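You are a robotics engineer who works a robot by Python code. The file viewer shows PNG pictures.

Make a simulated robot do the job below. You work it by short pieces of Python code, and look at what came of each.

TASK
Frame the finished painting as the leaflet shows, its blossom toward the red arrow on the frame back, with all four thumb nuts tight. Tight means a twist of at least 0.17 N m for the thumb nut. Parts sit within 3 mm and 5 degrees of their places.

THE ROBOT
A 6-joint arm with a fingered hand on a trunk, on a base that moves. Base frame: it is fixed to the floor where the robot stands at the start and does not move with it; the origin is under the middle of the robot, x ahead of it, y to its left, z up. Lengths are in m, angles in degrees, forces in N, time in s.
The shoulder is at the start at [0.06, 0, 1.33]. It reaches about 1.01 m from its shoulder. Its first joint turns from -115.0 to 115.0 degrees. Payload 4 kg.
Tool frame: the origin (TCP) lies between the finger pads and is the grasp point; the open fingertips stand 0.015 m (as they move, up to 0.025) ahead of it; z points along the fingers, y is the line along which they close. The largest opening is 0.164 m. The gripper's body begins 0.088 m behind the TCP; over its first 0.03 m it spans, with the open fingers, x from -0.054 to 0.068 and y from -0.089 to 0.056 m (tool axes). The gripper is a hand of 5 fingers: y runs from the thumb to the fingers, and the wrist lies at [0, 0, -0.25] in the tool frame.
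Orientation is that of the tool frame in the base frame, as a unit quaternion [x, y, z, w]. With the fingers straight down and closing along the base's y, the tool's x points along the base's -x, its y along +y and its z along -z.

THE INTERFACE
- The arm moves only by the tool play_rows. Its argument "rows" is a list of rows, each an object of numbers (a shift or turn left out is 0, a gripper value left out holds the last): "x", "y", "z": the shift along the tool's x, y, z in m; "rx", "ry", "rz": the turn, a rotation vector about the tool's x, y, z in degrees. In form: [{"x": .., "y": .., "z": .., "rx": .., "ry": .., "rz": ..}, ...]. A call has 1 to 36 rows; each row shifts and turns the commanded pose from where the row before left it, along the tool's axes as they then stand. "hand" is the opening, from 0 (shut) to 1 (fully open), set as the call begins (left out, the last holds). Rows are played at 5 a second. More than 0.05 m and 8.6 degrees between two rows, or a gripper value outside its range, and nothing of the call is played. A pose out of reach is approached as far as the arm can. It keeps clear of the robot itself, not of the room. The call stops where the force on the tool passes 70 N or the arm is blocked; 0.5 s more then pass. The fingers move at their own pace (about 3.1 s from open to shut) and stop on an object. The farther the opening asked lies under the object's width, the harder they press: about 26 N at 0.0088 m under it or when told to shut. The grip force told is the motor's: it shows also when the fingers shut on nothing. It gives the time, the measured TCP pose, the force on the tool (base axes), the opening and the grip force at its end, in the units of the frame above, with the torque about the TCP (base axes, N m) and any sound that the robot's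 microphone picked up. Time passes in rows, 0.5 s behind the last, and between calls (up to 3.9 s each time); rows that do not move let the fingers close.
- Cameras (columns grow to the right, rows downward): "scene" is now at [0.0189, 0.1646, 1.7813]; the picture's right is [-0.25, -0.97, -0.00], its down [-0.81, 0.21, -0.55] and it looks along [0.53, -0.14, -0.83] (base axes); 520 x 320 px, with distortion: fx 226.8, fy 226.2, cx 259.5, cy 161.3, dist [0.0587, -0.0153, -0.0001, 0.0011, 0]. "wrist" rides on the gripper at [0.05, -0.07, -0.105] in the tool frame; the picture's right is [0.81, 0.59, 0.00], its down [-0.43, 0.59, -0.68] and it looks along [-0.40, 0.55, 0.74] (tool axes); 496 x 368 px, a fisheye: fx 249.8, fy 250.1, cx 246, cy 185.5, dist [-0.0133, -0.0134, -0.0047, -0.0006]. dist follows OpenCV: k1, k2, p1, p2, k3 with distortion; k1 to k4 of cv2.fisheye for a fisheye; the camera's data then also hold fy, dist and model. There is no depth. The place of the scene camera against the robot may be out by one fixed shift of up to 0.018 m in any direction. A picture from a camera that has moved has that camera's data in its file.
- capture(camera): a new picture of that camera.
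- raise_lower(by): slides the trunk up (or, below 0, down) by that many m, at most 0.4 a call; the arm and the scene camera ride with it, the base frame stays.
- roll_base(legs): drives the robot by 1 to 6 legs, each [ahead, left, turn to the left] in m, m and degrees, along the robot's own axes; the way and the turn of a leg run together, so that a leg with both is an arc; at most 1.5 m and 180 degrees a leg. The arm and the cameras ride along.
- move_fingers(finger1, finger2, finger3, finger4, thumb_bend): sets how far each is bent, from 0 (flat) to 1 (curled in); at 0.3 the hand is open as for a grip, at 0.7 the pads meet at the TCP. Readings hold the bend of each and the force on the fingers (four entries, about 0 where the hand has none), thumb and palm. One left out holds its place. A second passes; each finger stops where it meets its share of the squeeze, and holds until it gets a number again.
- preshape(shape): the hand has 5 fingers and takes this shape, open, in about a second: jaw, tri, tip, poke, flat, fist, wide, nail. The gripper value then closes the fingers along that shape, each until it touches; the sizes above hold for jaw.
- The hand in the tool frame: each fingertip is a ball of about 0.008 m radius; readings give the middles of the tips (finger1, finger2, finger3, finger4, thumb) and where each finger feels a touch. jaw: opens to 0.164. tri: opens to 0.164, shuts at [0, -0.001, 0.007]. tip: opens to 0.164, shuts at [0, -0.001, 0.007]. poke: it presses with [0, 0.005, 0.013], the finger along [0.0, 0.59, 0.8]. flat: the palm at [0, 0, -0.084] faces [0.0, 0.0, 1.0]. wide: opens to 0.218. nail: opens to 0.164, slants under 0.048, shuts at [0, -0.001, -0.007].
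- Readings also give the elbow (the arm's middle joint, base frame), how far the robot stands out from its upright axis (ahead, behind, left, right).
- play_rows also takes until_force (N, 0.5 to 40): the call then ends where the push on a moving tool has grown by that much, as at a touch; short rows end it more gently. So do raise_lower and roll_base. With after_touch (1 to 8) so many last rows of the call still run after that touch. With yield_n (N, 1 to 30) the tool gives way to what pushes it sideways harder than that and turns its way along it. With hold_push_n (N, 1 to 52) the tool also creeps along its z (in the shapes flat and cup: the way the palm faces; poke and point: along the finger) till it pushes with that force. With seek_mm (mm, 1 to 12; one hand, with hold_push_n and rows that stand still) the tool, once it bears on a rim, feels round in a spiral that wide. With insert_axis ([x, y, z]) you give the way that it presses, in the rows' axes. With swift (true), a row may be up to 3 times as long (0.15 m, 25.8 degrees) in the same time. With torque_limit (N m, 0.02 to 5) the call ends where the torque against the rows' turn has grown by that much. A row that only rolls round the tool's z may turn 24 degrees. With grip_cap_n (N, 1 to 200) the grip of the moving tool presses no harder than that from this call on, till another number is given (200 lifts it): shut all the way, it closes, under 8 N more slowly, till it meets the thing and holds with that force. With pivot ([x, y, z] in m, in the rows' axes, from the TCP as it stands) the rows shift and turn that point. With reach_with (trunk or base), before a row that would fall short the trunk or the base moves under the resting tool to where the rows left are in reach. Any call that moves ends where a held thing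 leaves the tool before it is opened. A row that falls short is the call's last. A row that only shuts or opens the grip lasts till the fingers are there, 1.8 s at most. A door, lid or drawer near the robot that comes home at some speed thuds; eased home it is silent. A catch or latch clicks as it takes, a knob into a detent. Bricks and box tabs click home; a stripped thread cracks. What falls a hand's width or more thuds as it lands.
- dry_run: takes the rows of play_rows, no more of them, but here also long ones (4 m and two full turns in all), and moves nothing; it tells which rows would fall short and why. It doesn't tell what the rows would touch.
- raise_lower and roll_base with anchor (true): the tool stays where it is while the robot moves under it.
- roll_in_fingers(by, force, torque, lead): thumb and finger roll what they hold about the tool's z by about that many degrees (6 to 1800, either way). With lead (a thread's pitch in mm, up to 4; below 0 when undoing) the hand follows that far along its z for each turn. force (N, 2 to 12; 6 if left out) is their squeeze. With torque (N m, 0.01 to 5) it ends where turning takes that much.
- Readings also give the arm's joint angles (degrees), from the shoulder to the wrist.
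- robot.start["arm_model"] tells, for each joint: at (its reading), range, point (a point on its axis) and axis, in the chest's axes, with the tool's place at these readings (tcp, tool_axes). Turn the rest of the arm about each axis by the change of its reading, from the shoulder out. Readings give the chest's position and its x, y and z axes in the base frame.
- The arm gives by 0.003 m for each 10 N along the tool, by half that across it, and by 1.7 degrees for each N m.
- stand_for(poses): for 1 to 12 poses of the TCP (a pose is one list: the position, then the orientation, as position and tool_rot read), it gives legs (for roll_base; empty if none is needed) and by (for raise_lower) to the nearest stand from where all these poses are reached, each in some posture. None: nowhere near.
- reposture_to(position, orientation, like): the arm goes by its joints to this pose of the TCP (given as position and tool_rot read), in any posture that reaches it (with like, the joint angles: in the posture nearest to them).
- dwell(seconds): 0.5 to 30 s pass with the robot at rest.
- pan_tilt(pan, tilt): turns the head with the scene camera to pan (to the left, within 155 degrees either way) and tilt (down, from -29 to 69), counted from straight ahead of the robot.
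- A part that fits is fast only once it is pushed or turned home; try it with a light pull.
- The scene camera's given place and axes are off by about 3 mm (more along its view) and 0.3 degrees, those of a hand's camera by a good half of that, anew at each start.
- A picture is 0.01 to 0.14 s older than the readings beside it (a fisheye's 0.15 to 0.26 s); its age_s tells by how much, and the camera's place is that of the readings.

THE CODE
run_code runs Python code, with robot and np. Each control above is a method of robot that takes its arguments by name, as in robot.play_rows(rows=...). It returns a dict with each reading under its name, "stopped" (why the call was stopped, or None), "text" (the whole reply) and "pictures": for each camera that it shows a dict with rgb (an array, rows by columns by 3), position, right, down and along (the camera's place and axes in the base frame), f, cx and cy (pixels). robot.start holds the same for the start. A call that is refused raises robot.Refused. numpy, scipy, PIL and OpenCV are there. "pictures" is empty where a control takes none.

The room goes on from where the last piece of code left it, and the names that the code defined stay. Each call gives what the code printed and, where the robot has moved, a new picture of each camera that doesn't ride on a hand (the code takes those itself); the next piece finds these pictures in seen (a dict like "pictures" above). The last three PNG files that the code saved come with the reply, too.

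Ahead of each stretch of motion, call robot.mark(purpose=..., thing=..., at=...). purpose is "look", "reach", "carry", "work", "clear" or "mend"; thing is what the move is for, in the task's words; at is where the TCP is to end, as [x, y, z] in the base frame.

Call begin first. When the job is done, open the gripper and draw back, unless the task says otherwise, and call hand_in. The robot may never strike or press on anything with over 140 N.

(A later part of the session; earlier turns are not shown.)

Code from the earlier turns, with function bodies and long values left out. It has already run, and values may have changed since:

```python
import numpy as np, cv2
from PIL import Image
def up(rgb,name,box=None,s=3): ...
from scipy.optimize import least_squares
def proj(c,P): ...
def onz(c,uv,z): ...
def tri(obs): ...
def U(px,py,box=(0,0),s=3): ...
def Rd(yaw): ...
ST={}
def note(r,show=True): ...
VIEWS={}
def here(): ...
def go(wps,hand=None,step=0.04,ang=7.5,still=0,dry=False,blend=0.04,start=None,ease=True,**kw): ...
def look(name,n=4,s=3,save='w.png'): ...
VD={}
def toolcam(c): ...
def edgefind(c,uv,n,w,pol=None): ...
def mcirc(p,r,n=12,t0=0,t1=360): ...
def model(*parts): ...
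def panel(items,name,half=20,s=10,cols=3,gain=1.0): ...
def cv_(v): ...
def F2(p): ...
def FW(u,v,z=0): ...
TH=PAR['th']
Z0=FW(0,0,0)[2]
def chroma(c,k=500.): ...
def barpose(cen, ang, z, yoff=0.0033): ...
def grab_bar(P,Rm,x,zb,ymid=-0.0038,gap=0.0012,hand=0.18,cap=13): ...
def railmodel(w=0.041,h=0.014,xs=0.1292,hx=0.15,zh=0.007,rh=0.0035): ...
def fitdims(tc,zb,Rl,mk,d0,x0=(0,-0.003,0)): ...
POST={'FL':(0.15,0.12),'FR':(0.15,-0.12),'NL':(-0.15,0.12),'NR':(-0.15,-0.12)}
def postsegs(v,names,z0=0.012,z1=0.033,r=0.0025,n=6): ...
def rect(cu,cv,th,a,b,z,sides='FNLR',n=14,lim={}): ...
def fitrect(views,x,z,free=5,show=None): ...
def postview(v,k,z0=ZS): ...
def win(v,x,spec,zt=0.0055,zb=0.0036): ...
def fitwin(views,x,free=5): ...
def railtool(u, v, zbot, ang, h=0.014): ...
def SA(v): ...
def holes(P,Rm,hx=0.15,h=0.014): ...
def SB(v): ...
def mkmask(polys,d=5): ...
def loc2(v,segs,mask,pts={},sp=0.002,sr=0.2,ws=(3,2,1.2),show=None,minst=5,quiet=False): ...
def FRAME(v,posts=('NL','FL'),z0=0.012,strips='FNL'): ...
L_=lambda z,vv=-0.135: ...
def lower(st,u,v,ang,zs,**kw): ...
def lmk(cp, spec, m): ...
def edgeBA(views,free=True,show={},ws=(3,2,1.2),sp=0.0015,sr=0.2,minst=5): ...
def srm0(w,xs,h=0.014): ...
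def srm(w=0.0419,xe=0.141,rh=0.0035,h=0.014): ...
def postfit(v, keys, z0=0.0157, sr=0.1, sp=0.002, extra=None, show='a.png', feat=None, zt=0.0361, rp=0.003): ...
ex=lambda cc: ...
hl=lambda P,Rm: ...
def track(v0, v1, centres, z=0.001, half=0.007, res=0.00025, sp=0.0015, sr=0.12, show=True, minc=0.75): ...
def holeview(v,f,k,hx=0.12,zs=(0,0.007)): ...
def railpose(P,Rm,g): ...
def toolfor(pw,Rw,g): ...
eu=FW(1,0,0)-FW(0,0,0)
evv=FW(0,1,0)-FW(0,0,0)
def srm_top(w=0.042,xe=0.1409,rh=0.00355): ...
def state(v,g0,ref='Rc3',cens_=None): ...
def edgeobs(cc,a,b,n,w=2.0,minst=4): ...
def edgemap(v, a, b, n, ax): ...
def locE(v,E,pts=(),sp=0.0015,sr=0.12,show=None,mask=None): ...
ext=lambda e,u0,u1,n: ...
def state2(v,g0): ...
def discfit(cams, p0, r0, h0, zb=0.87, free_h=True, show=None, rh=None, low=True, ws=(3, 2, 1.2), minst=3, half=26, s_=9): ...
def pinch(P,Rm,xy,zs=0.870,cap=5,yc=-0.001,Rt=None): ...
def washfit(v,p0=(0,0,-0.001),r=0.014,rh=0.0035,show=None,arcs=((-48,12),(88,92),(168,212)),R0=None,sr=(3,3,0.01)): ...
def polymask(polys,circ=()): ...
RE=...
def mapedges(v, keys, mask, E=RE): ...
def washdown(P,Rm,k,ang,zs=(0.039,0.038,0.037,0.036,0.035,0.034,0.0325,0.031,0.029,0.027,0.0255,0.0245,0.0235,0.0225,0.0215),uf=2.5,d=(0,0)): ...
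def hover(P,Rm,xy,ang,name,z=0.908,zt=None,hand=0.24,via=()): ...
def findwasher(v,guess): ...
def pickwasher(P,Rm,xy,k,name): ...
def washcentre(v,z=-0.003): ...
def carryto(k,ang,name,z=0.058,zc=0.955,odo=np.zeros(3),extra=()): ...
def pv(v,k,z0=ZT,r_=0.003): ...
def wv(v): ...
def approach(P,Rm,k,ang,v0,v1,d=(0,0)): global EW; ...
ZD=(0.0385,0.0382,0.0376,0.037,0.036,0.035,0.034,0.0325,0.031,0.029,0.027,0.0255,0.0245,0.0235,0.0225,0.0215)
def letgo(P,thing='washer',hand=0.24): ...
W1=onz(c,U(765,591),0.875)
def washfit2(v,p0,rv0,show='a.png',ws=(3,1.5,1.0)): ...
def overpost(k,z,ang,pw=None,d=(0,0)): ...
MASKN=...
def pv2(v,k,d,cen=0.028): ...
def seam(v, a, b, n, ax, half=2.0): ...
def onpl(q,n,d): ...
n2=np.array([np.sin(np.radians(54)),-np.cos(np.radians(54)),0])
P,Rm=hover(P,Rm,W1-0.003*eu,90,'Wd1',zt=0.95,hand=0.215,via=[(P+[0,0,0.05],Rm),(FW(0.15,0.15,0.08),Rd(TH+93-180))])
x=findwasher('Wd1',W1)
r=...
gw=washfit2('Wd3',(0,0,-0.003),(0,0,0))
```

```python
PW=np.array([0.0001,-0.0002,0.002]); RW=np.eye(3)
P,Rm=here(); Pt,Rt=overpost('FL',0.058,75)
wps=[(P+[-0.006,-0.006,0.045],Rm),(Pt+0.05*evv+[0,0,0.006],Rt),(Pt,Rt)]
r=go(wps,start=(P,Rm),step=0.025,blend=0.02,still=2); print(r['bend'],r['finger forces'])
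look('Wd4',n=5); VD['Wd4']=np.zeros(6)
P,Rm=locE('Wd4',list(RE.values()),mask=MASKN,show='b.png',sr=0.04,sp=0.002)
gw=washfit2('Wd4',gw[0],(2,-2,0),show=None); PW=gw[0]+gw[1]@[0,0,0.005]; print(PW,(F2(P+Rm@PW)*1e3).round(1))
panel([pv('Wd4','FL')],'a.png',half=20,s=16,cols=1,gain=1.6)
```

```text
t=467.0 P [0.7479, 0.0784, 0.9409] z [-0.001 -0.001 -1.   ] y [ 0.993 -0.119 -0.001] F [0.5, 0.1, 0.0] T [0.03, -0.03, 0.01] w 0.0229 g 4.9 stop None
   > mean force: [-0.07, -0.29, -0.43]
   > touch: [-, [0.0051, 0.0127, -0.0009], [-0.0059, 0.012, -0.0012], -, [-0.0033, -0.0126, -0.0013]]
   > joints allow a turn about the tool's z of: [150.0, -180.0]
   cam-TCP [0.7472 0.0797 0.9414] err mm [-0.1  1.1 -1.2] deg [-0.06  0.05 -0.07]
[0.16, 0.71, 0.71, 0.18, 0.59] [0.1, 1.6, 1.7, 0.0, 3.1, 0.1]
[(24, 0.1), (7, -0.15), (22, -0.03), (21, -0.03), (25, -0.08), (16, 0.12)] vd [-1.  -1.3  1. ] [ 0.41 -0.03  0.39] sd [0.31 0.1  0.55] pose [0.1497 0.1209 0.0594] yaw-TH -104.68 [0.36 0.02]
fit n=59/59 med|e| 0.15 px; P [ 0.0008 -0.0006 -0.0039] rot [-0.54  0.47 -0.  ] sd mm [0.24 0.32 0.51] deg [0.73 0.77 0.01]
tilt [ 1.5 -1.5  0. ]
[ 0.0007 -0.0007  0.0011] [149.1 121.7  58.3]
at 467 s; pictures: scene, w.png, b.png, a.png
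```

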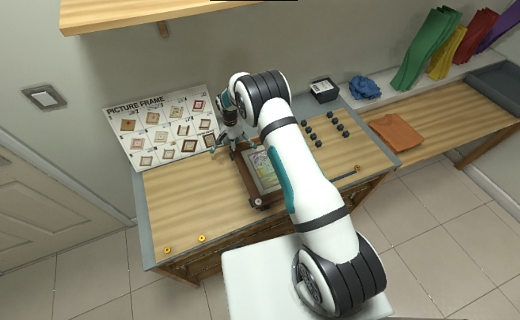

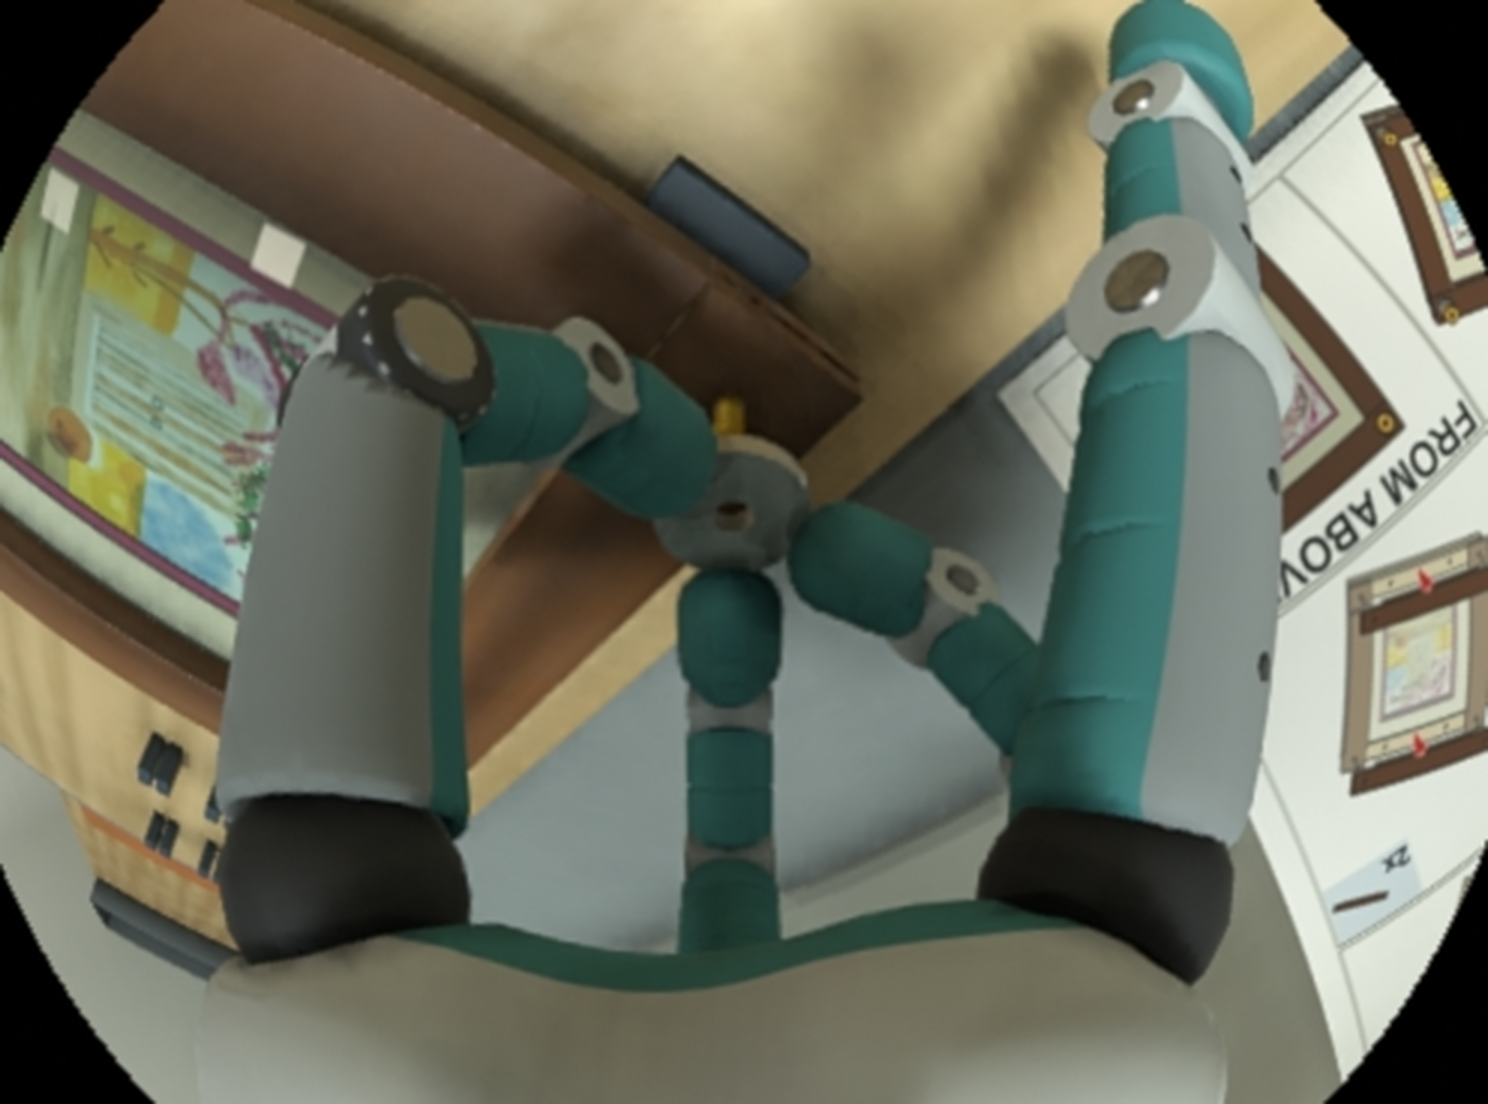

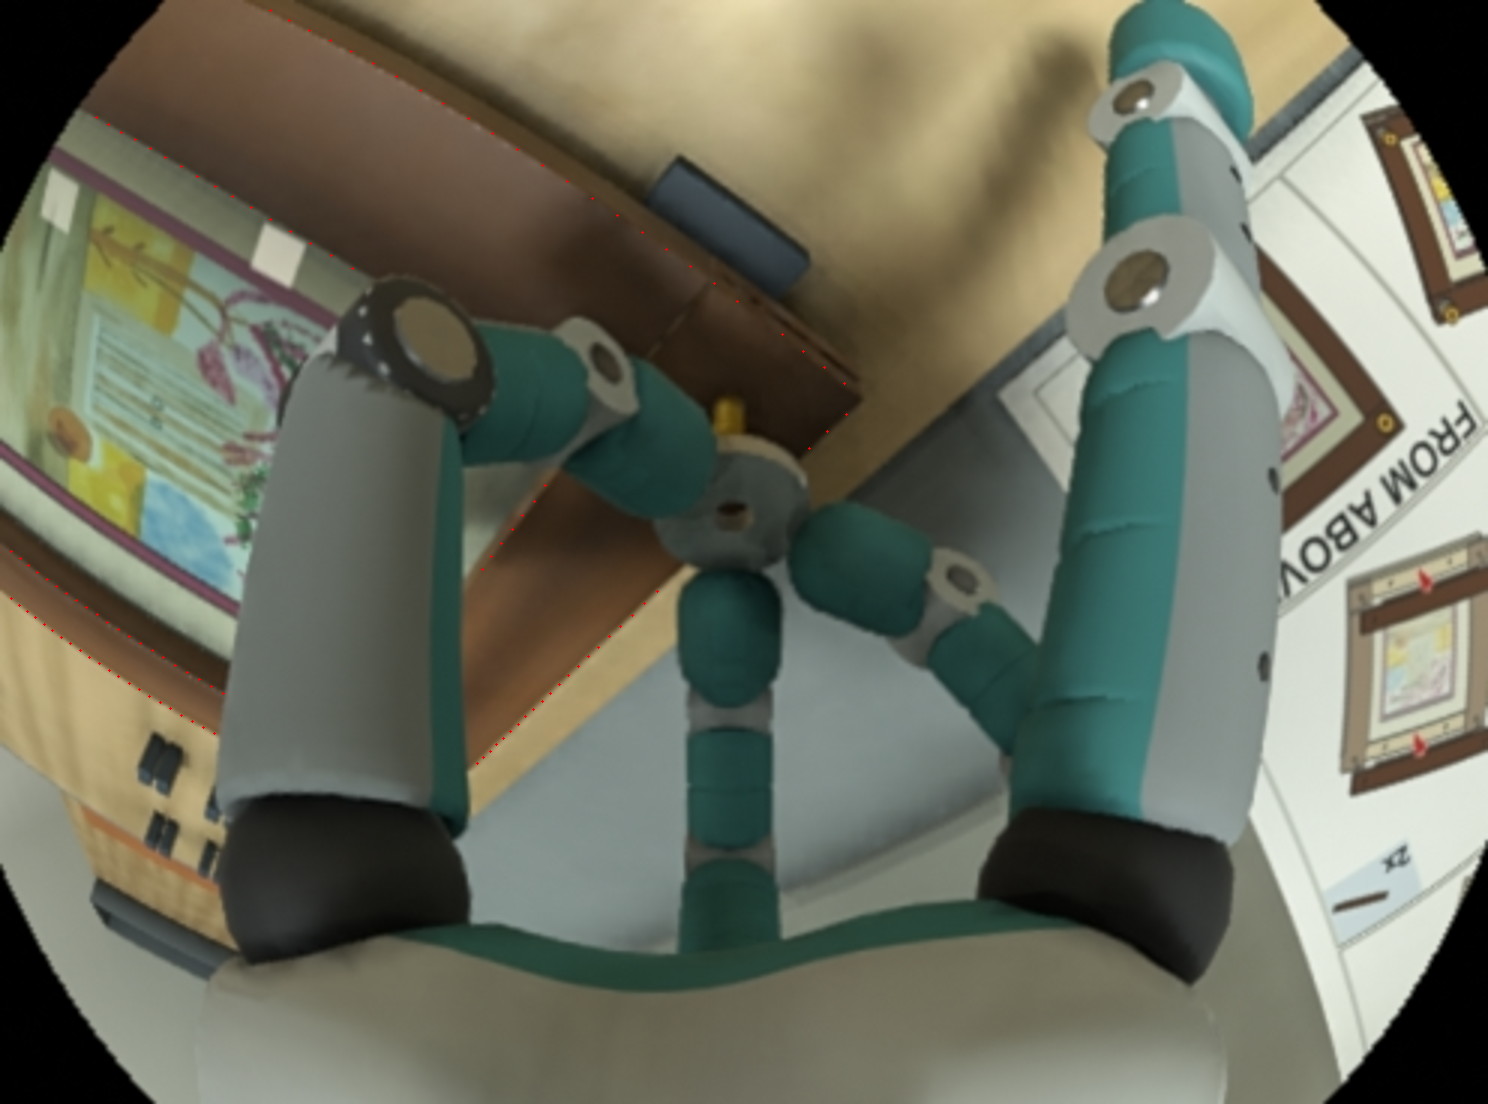

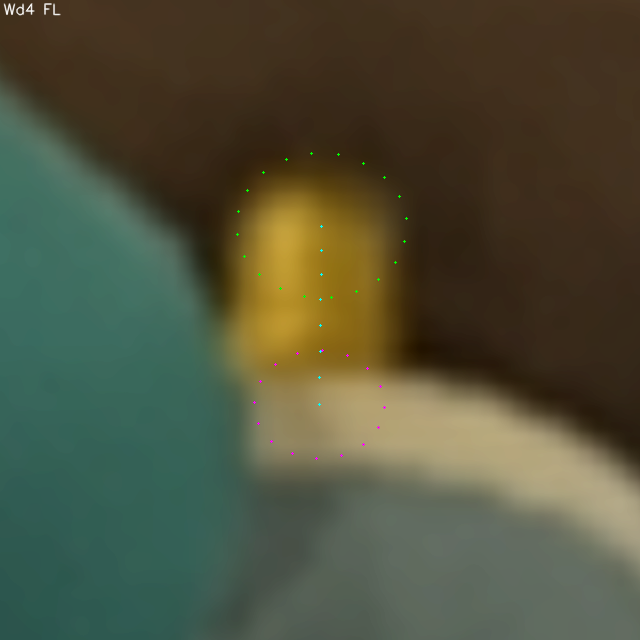

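```python
PW=np.array([0.0004,-0.0003,0.0018]); D=np.array([-0.0004,0.00015])
EW=mapedges('Wd4',list(RE),MASKN)
Pt,Rt=overpost('FL',0.0390,75.3,d=D); A=overpost('FL',0.045,75.3,d=D)[0]
r=go([(A,Rt),(Pt,Rt)],start=(P,Rm),step=0.005,ang=1,blend=0.003,still=2); print(r['finger forces'])
look('Wd5',n=5); VD['Wd5']=VD['Wd4']*0.7
P,Rm=locE('Wd5',EW,mask=MASKN,sr=0.3); print('washer in hand',washcentre('Wd5'),'off mm',((F2(P+Rm@PW)-np.r_[np.array(POST['FL'])+D,0])*1e3).round(1))
```

```text
t=468.5 P [0.7483, 0.076, 0.9216] z [-0.001 -0.001 -1.   ] y [ 0.993 -0.119 -0.001] F [0.0, 0.1, 0.0] T [0.04, -0.01, 0.02] w 0.0229 g 5.4 stop None
   > mean force: [-0.16, -0.06, -0.11]
   > touch: [-, [0.0051, 0.0132, -0.0012], [-0.0061, 0.0123, -0.0012], -, [-0.0028, -0.0128, -0.0016]]
   > joints allow a turn about the tool's z of: [150.0, -190.0]
   cam-TCP [0.7481 0.0772 0.9224] err mm [ 1.2 -1.2 -1. ] deg [ 0.01  0.08 -0.36]
[0.0, 1.6, 1.7, 0.1, 3.0, 0.0]
[(23, 0.03), (7, 0.0), (21, 0.02), (19, -0.0), (26, 0.05), (15, 0.04)] vd [-0.8 -0.   1.2] [ 0.22 -0.04  0.29] sd [0.35 0.09 0.36] pose [0.1505 0.1191 0.0409] yaw-TH -104.77 [0.23 0.04]
fit n=44/44 med|e| 0.19 px; P [ 0.0014 -0.0012 -0.005 ] rot [ 3.14 -1.41  0.  ] sd mm [0.44 0.56 0.84] deg [0.88 0.93 0.01]
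washer in hand [0.0004 0.0002 0.002 ] off mm [ 0.7 -0.6 39.1]
at 469 s; pictures: scene, w.png
```

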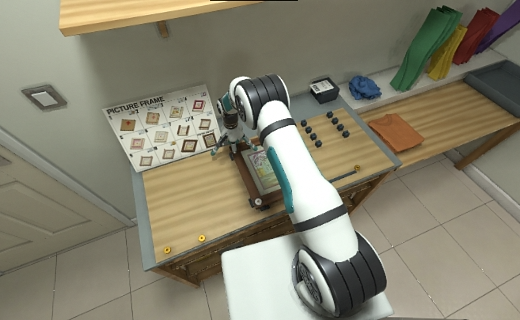

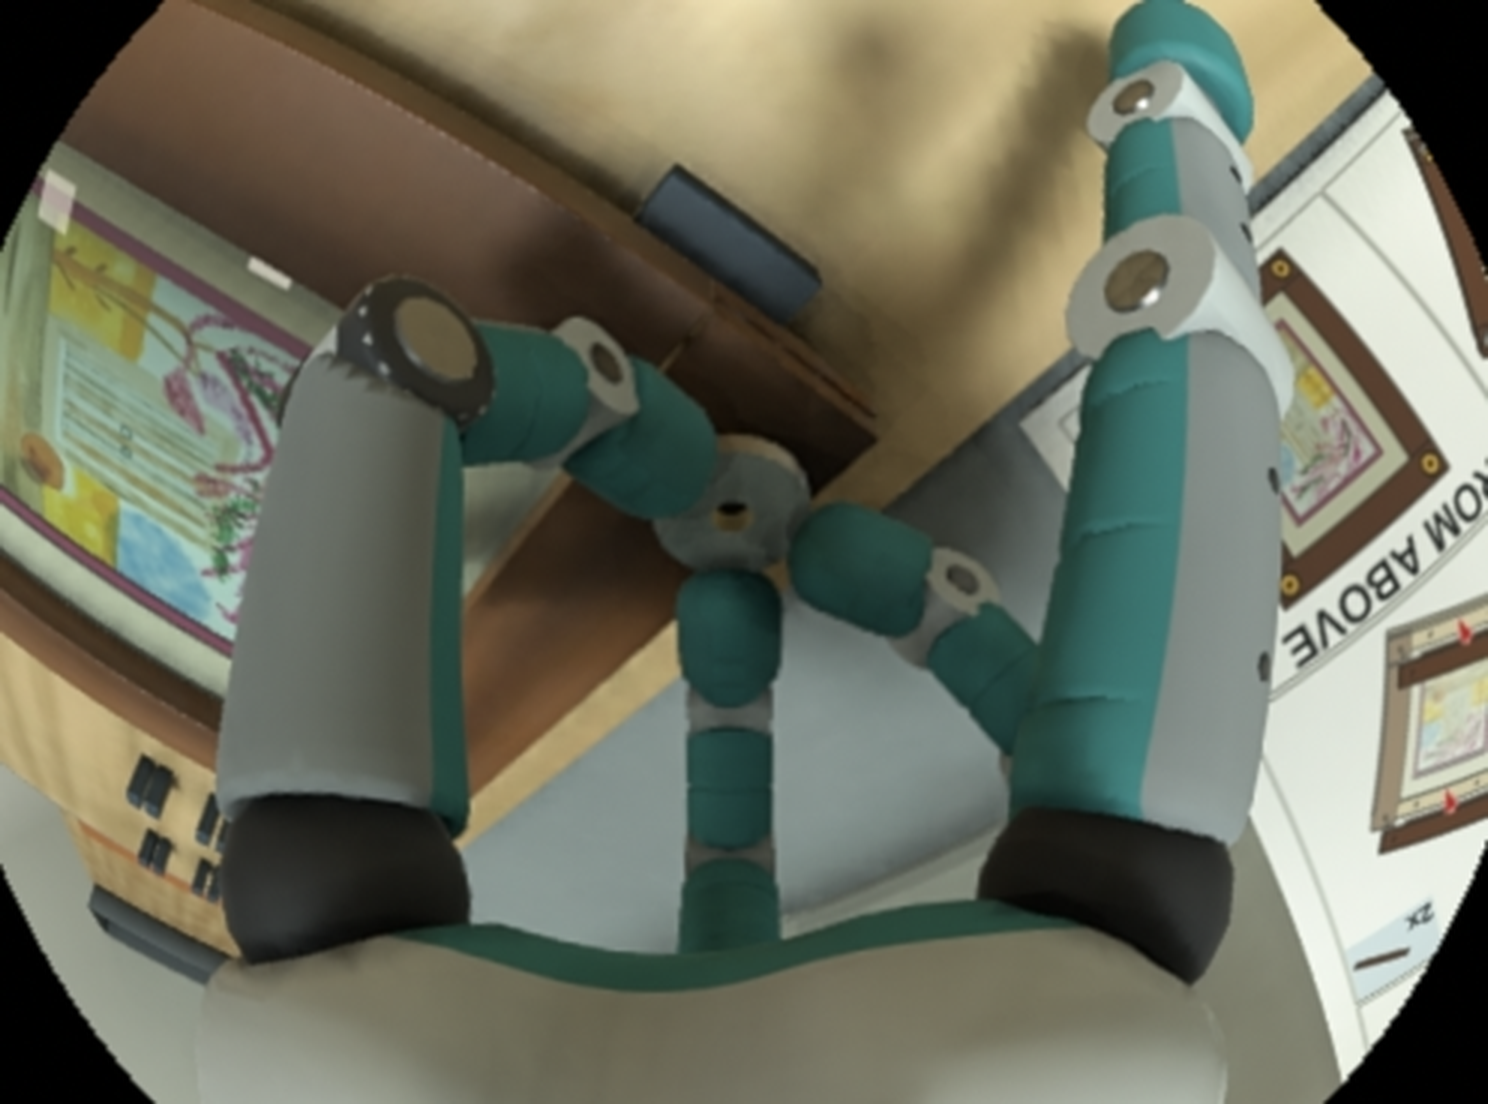

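```python
PW=np.array([0.0004,-0.0002,0.0018])
r=washdown(P,Rm,'FL',75.25,zs=ZD,d=D)
c=look('Wd6',n=6); VD['Wd6']=VD['Wd5']*0.7
P,Rm=locE('Wd6',EW,mask=MASKN,sr=0.3); print((F2(P+Rm@PW)*1e3).round(1))
```

```text
t=471.9 P [0.7461, 0.0778, 0.9089] z [-0.008 -0.009 -1.   ] y [ 0.993 -0.119 -0.006] F [0.3, -0.3, 1.1] T [-0.01, 0.03, 0.02] w 0.0226 g 5.4 stop stopped in row 14: the force on the tool changed by as much as was asked; the commanded pose now lies on the row's line, as far along as the tool got
   > touch: [-, [0.0058, 0.0134, -0.0013], [-0.0053, 0.0119, -0.001], -, [-0.0018, -0.0131, -0.0019]]
   > joints allow a turn about the tool's z of: [150.0, -190.0]
   > stopped in row 14: the force on the tool changed by as much as was asked; the commanded pose now lies on the row's line, as far along as the tool got
   cam-TCP [0.7478 0.0778 0.9105] yaw -96.84
[0.16, 0.71, 0.71, 0.18, 0.59] [0.0, 2.9, 2.1, 0.0, 3.4, 0.0]
[(20, -0.02), (8, 0.01), (20, -0.02), (18, -0.03), (24, 0.07), (15, 0.01)] vd [-2.1  0.1  0.2] [0.28 0.01 0.36] sd [0.33 0.09 0.37] pose [0.149  0.1202 0.0278] yaw-TH -104.73 [-0.32  0.26]
[148.9 120.7  26. ]
at 472 s; pictures: scene, w.png
```

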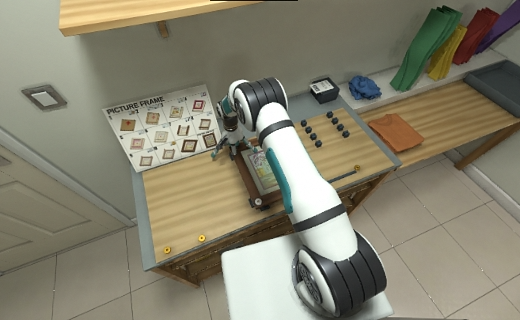

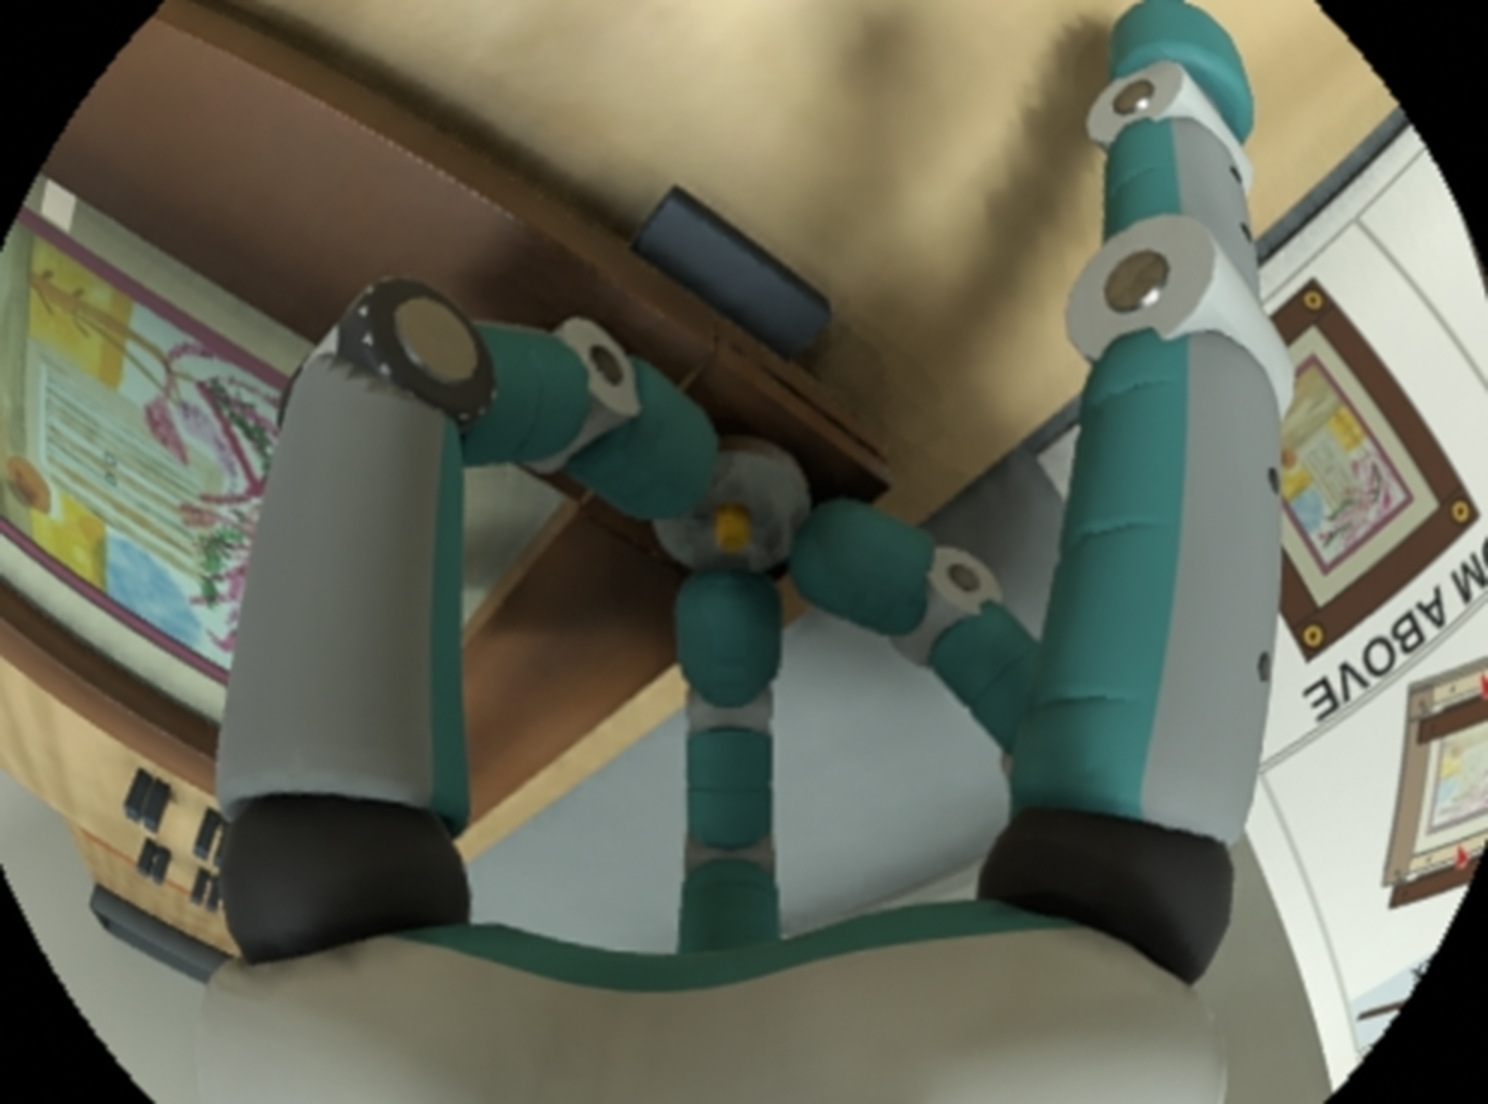

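```python
look('Wd6',n=12,save=None)
def crop(v,box,s=6,gain=2.2):
    c=VIEWS[v]; a=np.clip(c['rgb'][box[1]//3:box[3]//3,box[0]//3:box[2]//3]*gain,0,255).astype(np.uint8); return np.array(Image.fromarray(a).resize((a.shape[1]*s,a.shape[0]*s),Image.BICUBIC))
Image.fromarray(np.vstack([np.hstack([crop('Wd6',(660,300,930,540),8),crop('Wd5',(660,270,930,510),8)]),np.hstack([crop('Wb5',(660,300,930,540),8),crop('Wd4',(660,240,930,480),8)])])).save('a.png')
Image.fromarray(np.hstack([crop('Wd2',(60,660,300,930),9,1.3),crop('Wd3',(60,630,300,900),9,1.3)])).save('b.png')
```

```text
at 472 s; pictures: a.png, b.png
```

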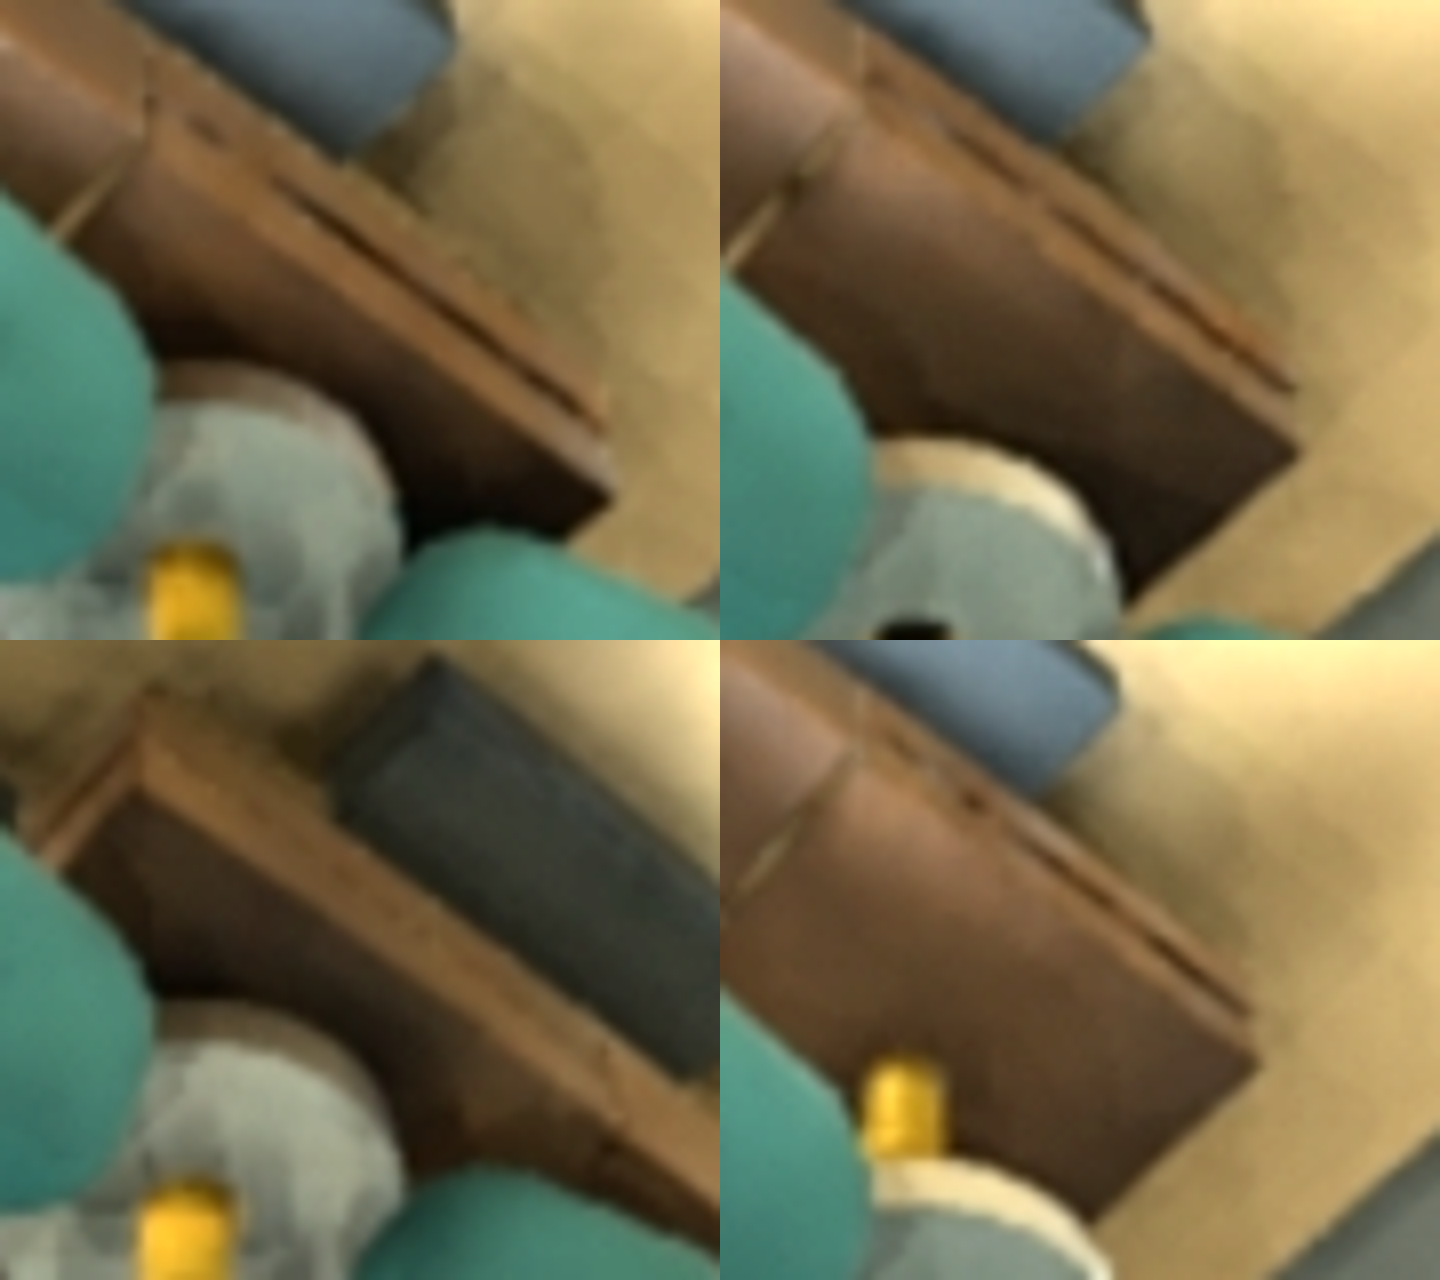

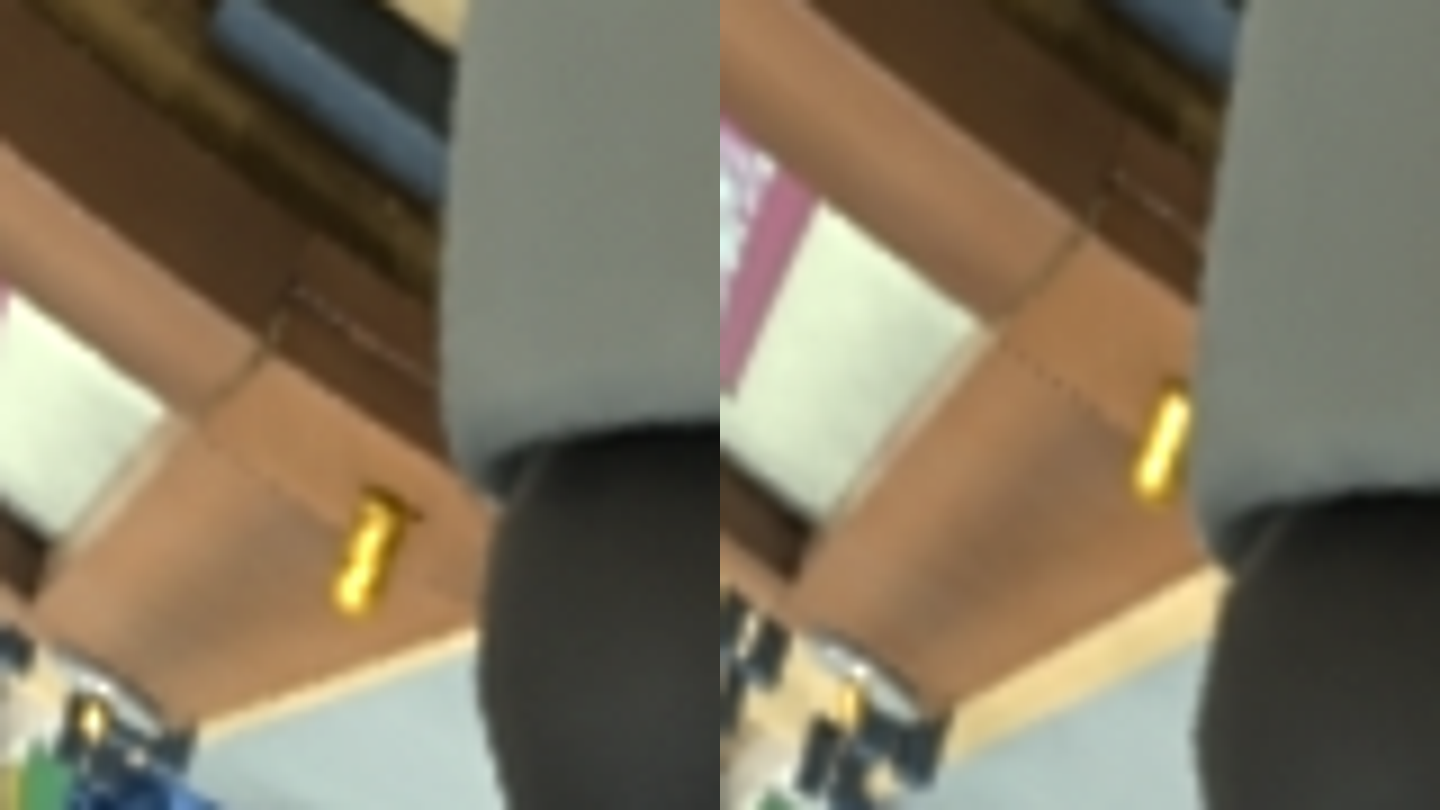

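```python
def nutfit(cams,p0,zb=0.870,r0=0.012,h0=0.0125,b0=0.009,ws=(2,1.2,1),fix=False):
    def pts(c,x):
        d=c['position'][:2]-x[:2]; az=np.degrees(np.arctan2(d[1],d[0]))
        return model(mcirc((x[0],x[1],zb+x[3]),x[2],36),mcirc((x[0],x[1],zb+x[3]-x[4]),x[2],12,az-60,az+60),mcirc((x[0],x[1],zb+x[3]),0.0033,10))
    x=np.r_[p0[:2],r0,h0,b0]
    for w in ws:
        O=[]
        for c in cams:
            X,Tn=pts(c,x); uv=proj(c,X); t=proj(c,X+1e-4*Tn)-uv; t/=np.linalg.norm(t,axis=1)[:,None]; n=np.stack([-t[:,1],t[:,0]],1); off,st=edgefind(c,uv,n,w); O.append((uv+off[:,None]*n,n,st>3))
        f=lambda x:np.r_[np.concatenate([(((proj(c,pts(c,x)[0])-q)*n).sum(1))[ok]/0.3 for c,(q,n,ok) in zip(cams,O)]),(x[3]-h0)/(1e-5 if fix or len(cams)==1 else 0.003),(x[4]-b0)/0.003]
        s=least_squares(f,x,loss='soft_l1',x_scale=1e-3); x=s.x
    print('xy',x[:2].round(4),'frame',(F2(np.r_[x[:2],zb])[:2]*1e3).round(1),'dia %.1f h %.1f band %.1f'%(x[2]*2e3,x[3]*1e3,x[4]*1e3),'med %.2f'%(np.median(np.abs(s.fun))*.3))
    return x,[('',c,np.r_[x[:2],zb+x[3]*0.7],[(pts(c,x)[0],(255,0,0))]) for c in cams]
its=[]
VD['Wc5']=VD['Wc4'].copy()
for v,q in (('Rc1',(151,476)),('Rc2',(100,554)),('Wb1',(95,128)),('Wc5',(382,310)),('Wc6',(465,261)),('Wa7',(151,680))):
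    c=cv_(v); x,it=nutfit([c],onz(c,U(*q),0.8825)); its+=it
panel(its,'a.png',half=26,s=9,cols=3)
print(tri([(cv_('Wc5'),U(382,310)),(cv_('Wc6'),U(465,261)),(cv_('Wa5'),U(834,836)),(cv_('Rc4'),U(223,590)),(cv_('Rd2'),U(1346,693))]))
tc=toolcam(VIEWS['Rc1'])
for d in (0.008,): print('tri .33: f2 DIP',onpl((1006,575),n2,d)-d*n2,'thumb DIP',onpl((582,337),[1,0,0],d)-[d,0,0],'thumb PIP',onpl((413,325),[1,0,0],d+0.002)-[d+0.002,0,0])
print('tri .27: f2 DIP',onpl((980,571),n2,d)-d*n2,'thumb DIP',onpl((605,362),[1,0,0],d)-[d,0,0],'thumb PIP',onpl((440,342),[1,0,0],d+0.002)-[d+0.002,0,0])
c=cv_('Wd4')
for z in (-0.0026,0.002):
    print('left block',[(F2(onz(c,U(*q),Z0+z))*1e3).round(0).tolist() for q in ((680,163),(810,258),(778,297),(648,205))])
up(VIEWS['Rd2']['rgb'],'b.png',(420,190,496,260),12)
```

```text
xy [0.371  0.2796] frame [-193.3  372.7] dia 23.7 h 12.5 band 9.4 med 0.18
xy [0.3719 0.2808] frame [-192.3  373.8] dia 23.9 h 12.5 band 9.3 med 0.13
xy [0.3734 0.2795] frame [-190.9  372.3] dia 24.7 h 12.5 band 9.0 med 0.15
xy [ 0.746 -0.231] frame [ 104.5 -186.3] dia 24.5 h 12.5 band 8.2 med 0.16
xy [ 0.7448 -0.2307] frame [ 103.3 -185.9] dia 24.2 h 12.5 band 7.1 med 0.32
xy [ 0.5132 -0.4515] frame [-157.5 -371.2] dia 24.5 h 12.5 band 7.8 med 0.17
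(array([ 0.7452, -0.2311,  0.8818]), [0.0008, 0.0003, 0.0036, 0.0006, 0.0024])
tri .33: f2 DIP [ 0.0303  0.0418 -0.0088] thumb DIP [ 0.     -0.0449 -0.0142] thumb PIP [ 0.     -0.064  -0.0437]
tri .27: f2 DIP [ 0.0267  0.0367 -0.0097] thumb DIP [ 0.     -0.0401 -0.0143] thumb PIP [ 0.     -0.0608 -0.0426]
left block [[110.0, 151.0, -3.0], [148.0, 152.0, -3.0], [149.0, 139.0, -3.0], [111.0, 138.0, -3.0]]
left block [[110.0, 152.0, 2.0], [146.0, 153.0, 2.0], [147.0, 141.0, 2.0], [110.0, 140.0, 2.0]]
at 472 s; pictures: a.png, b.png
```

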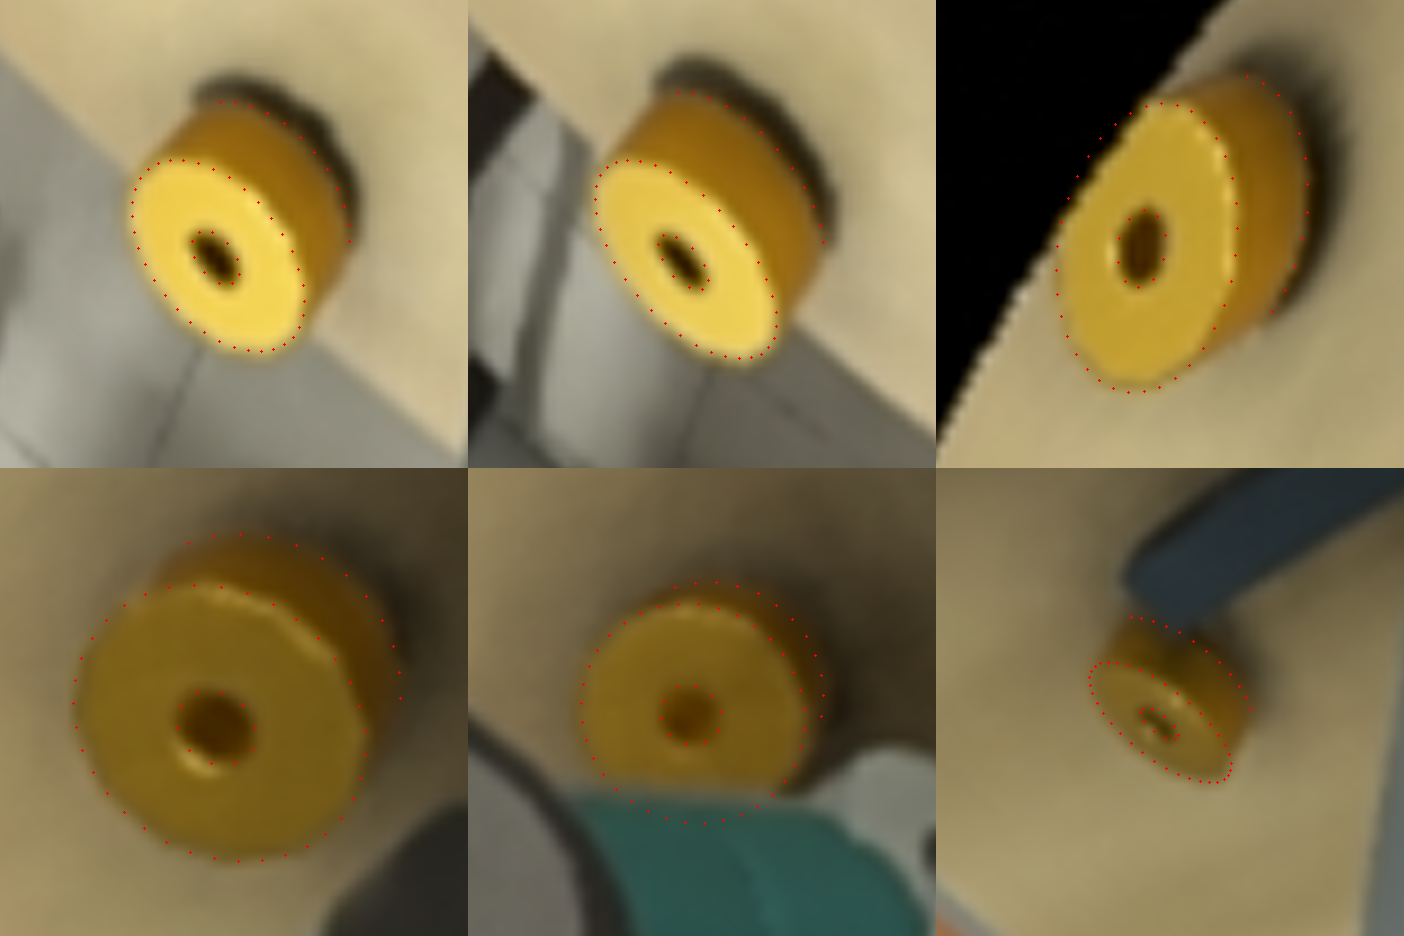

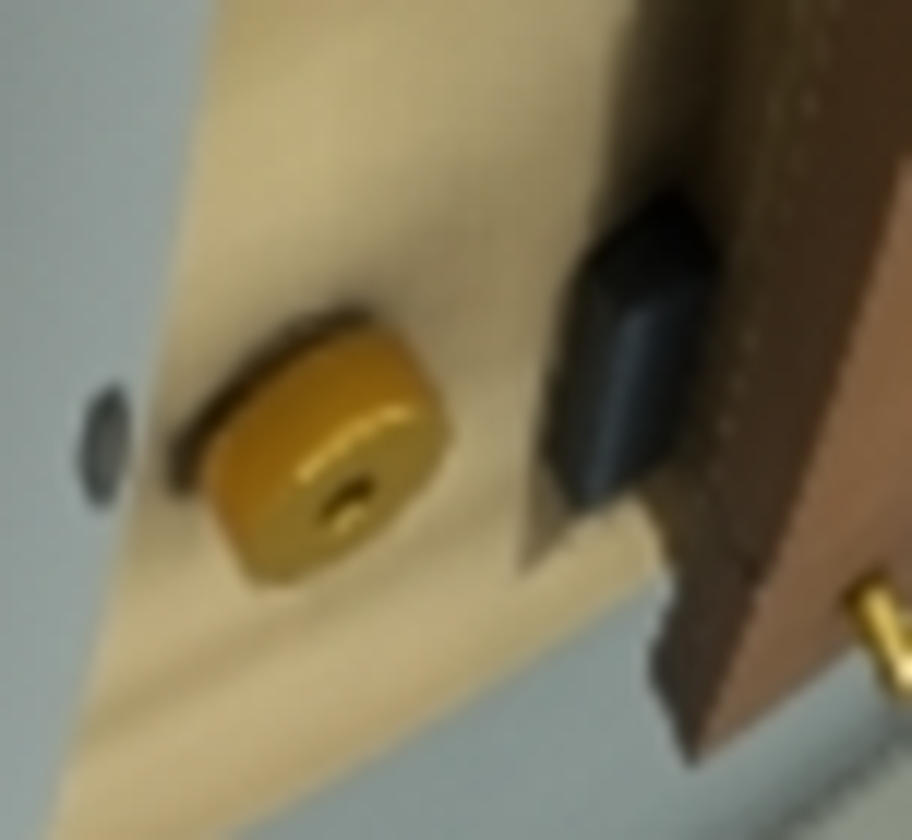

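```python
letgo(P,hand=0.215)
Rt=Rd(TH+85-180)
r=go([(P+[0,0,0.04],Rm),(FW(0.10,0.16,0.085),Rt)],start=(P,Rm),step=0.025,blend=0.02)
look('Wd7',n=4,save='b.png')
N3=np.array([0.372,0.280])
robot.mark(purpose='reach',thing='thumb nut',at=[0.372,0.280,0.886])
r=note(robot.preshape(shape='tip')); print(r['bend'],r['fingertips'])
P,Rm=here()
P,Rm=hover(P,Rm,N3,90,'Na1',z=0.922,zt=0.955,hand=0.22); print(ST['fingertips'])
```

```text
let go 0.0348 [-0.1, -0.1, -0.6] [0.0, 0.0, 0.1, 0.0, 0.0, 0.0] [0.0, 0.67, 0.67, 0.0, 0.55]
t=475.4 P [0.6935, 0.1081, 0.9658] z [ 0.004 -0.007 -1.   ] y [0.999 0.051 0.004] F [0.3, -0.2, 0.3] T [0.02, 0.0, -0.01] w 0.0348 g 0.1 stop None
   > joints allow a turn about the tool's z of: [160.0, -180.0]
   cam-TCP [0.6936 0.1102 0.965 ] err mm [ 1.7 -0.9 -2.6] deg [-0.51 -0.39 -0.58]
t=476.3 P [0.6938, 0.1081, 0.9661] z [ 0.004 -0.007 -1.   ] y [0.999 0.051 0.004] F [0.3, -0.2, 0.0] T [0.01, -0.05, 0.04] w 0.1609 g 0.0 stop None
[0.0, 0.3, 0.31, 0.0, 0.31] [[0.112, -0.0364, -0.0104], [0.0522, 0.0723, 0.007], [-0.051, 0.0721, 0.0069], [-0.1103, -0.0363, -0.0094], [0.0, -0.0878, 0.0068]]
t=479.7 P [0.3693, 0.2796, 0.9243] z [-0.006  0.005 -1.   ] y [ 0.99   0.142 -0.005] F [0.1, 0.2, 0.4] T [0.02, 0.02, -0.03] w 0.0365 g 0.0 stop None
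   > mean force: [-0.18, 0.07, -0.11]
   > joints allow a turn about the tool's z of: [130.0, -210.0]
   cam-TCP [0.3708 0.28   0.9248] err mm [-1.2 -0.   2.8] deg [ 0.15  0.28 -0.19]
[0.08, 0.61, 0.61, 0.0, 0.61]
[[0.1091, -0.0347, -0.0071], [0.0151, 0.0213, 0.0072], [-0.0167, 0.0209, 0.006], [-0.1103, -0.0363, -0.0094], [-0.0004, -0.0268, 0.0064]]
at 480 s; pictures: scene, b.png, w.png
```

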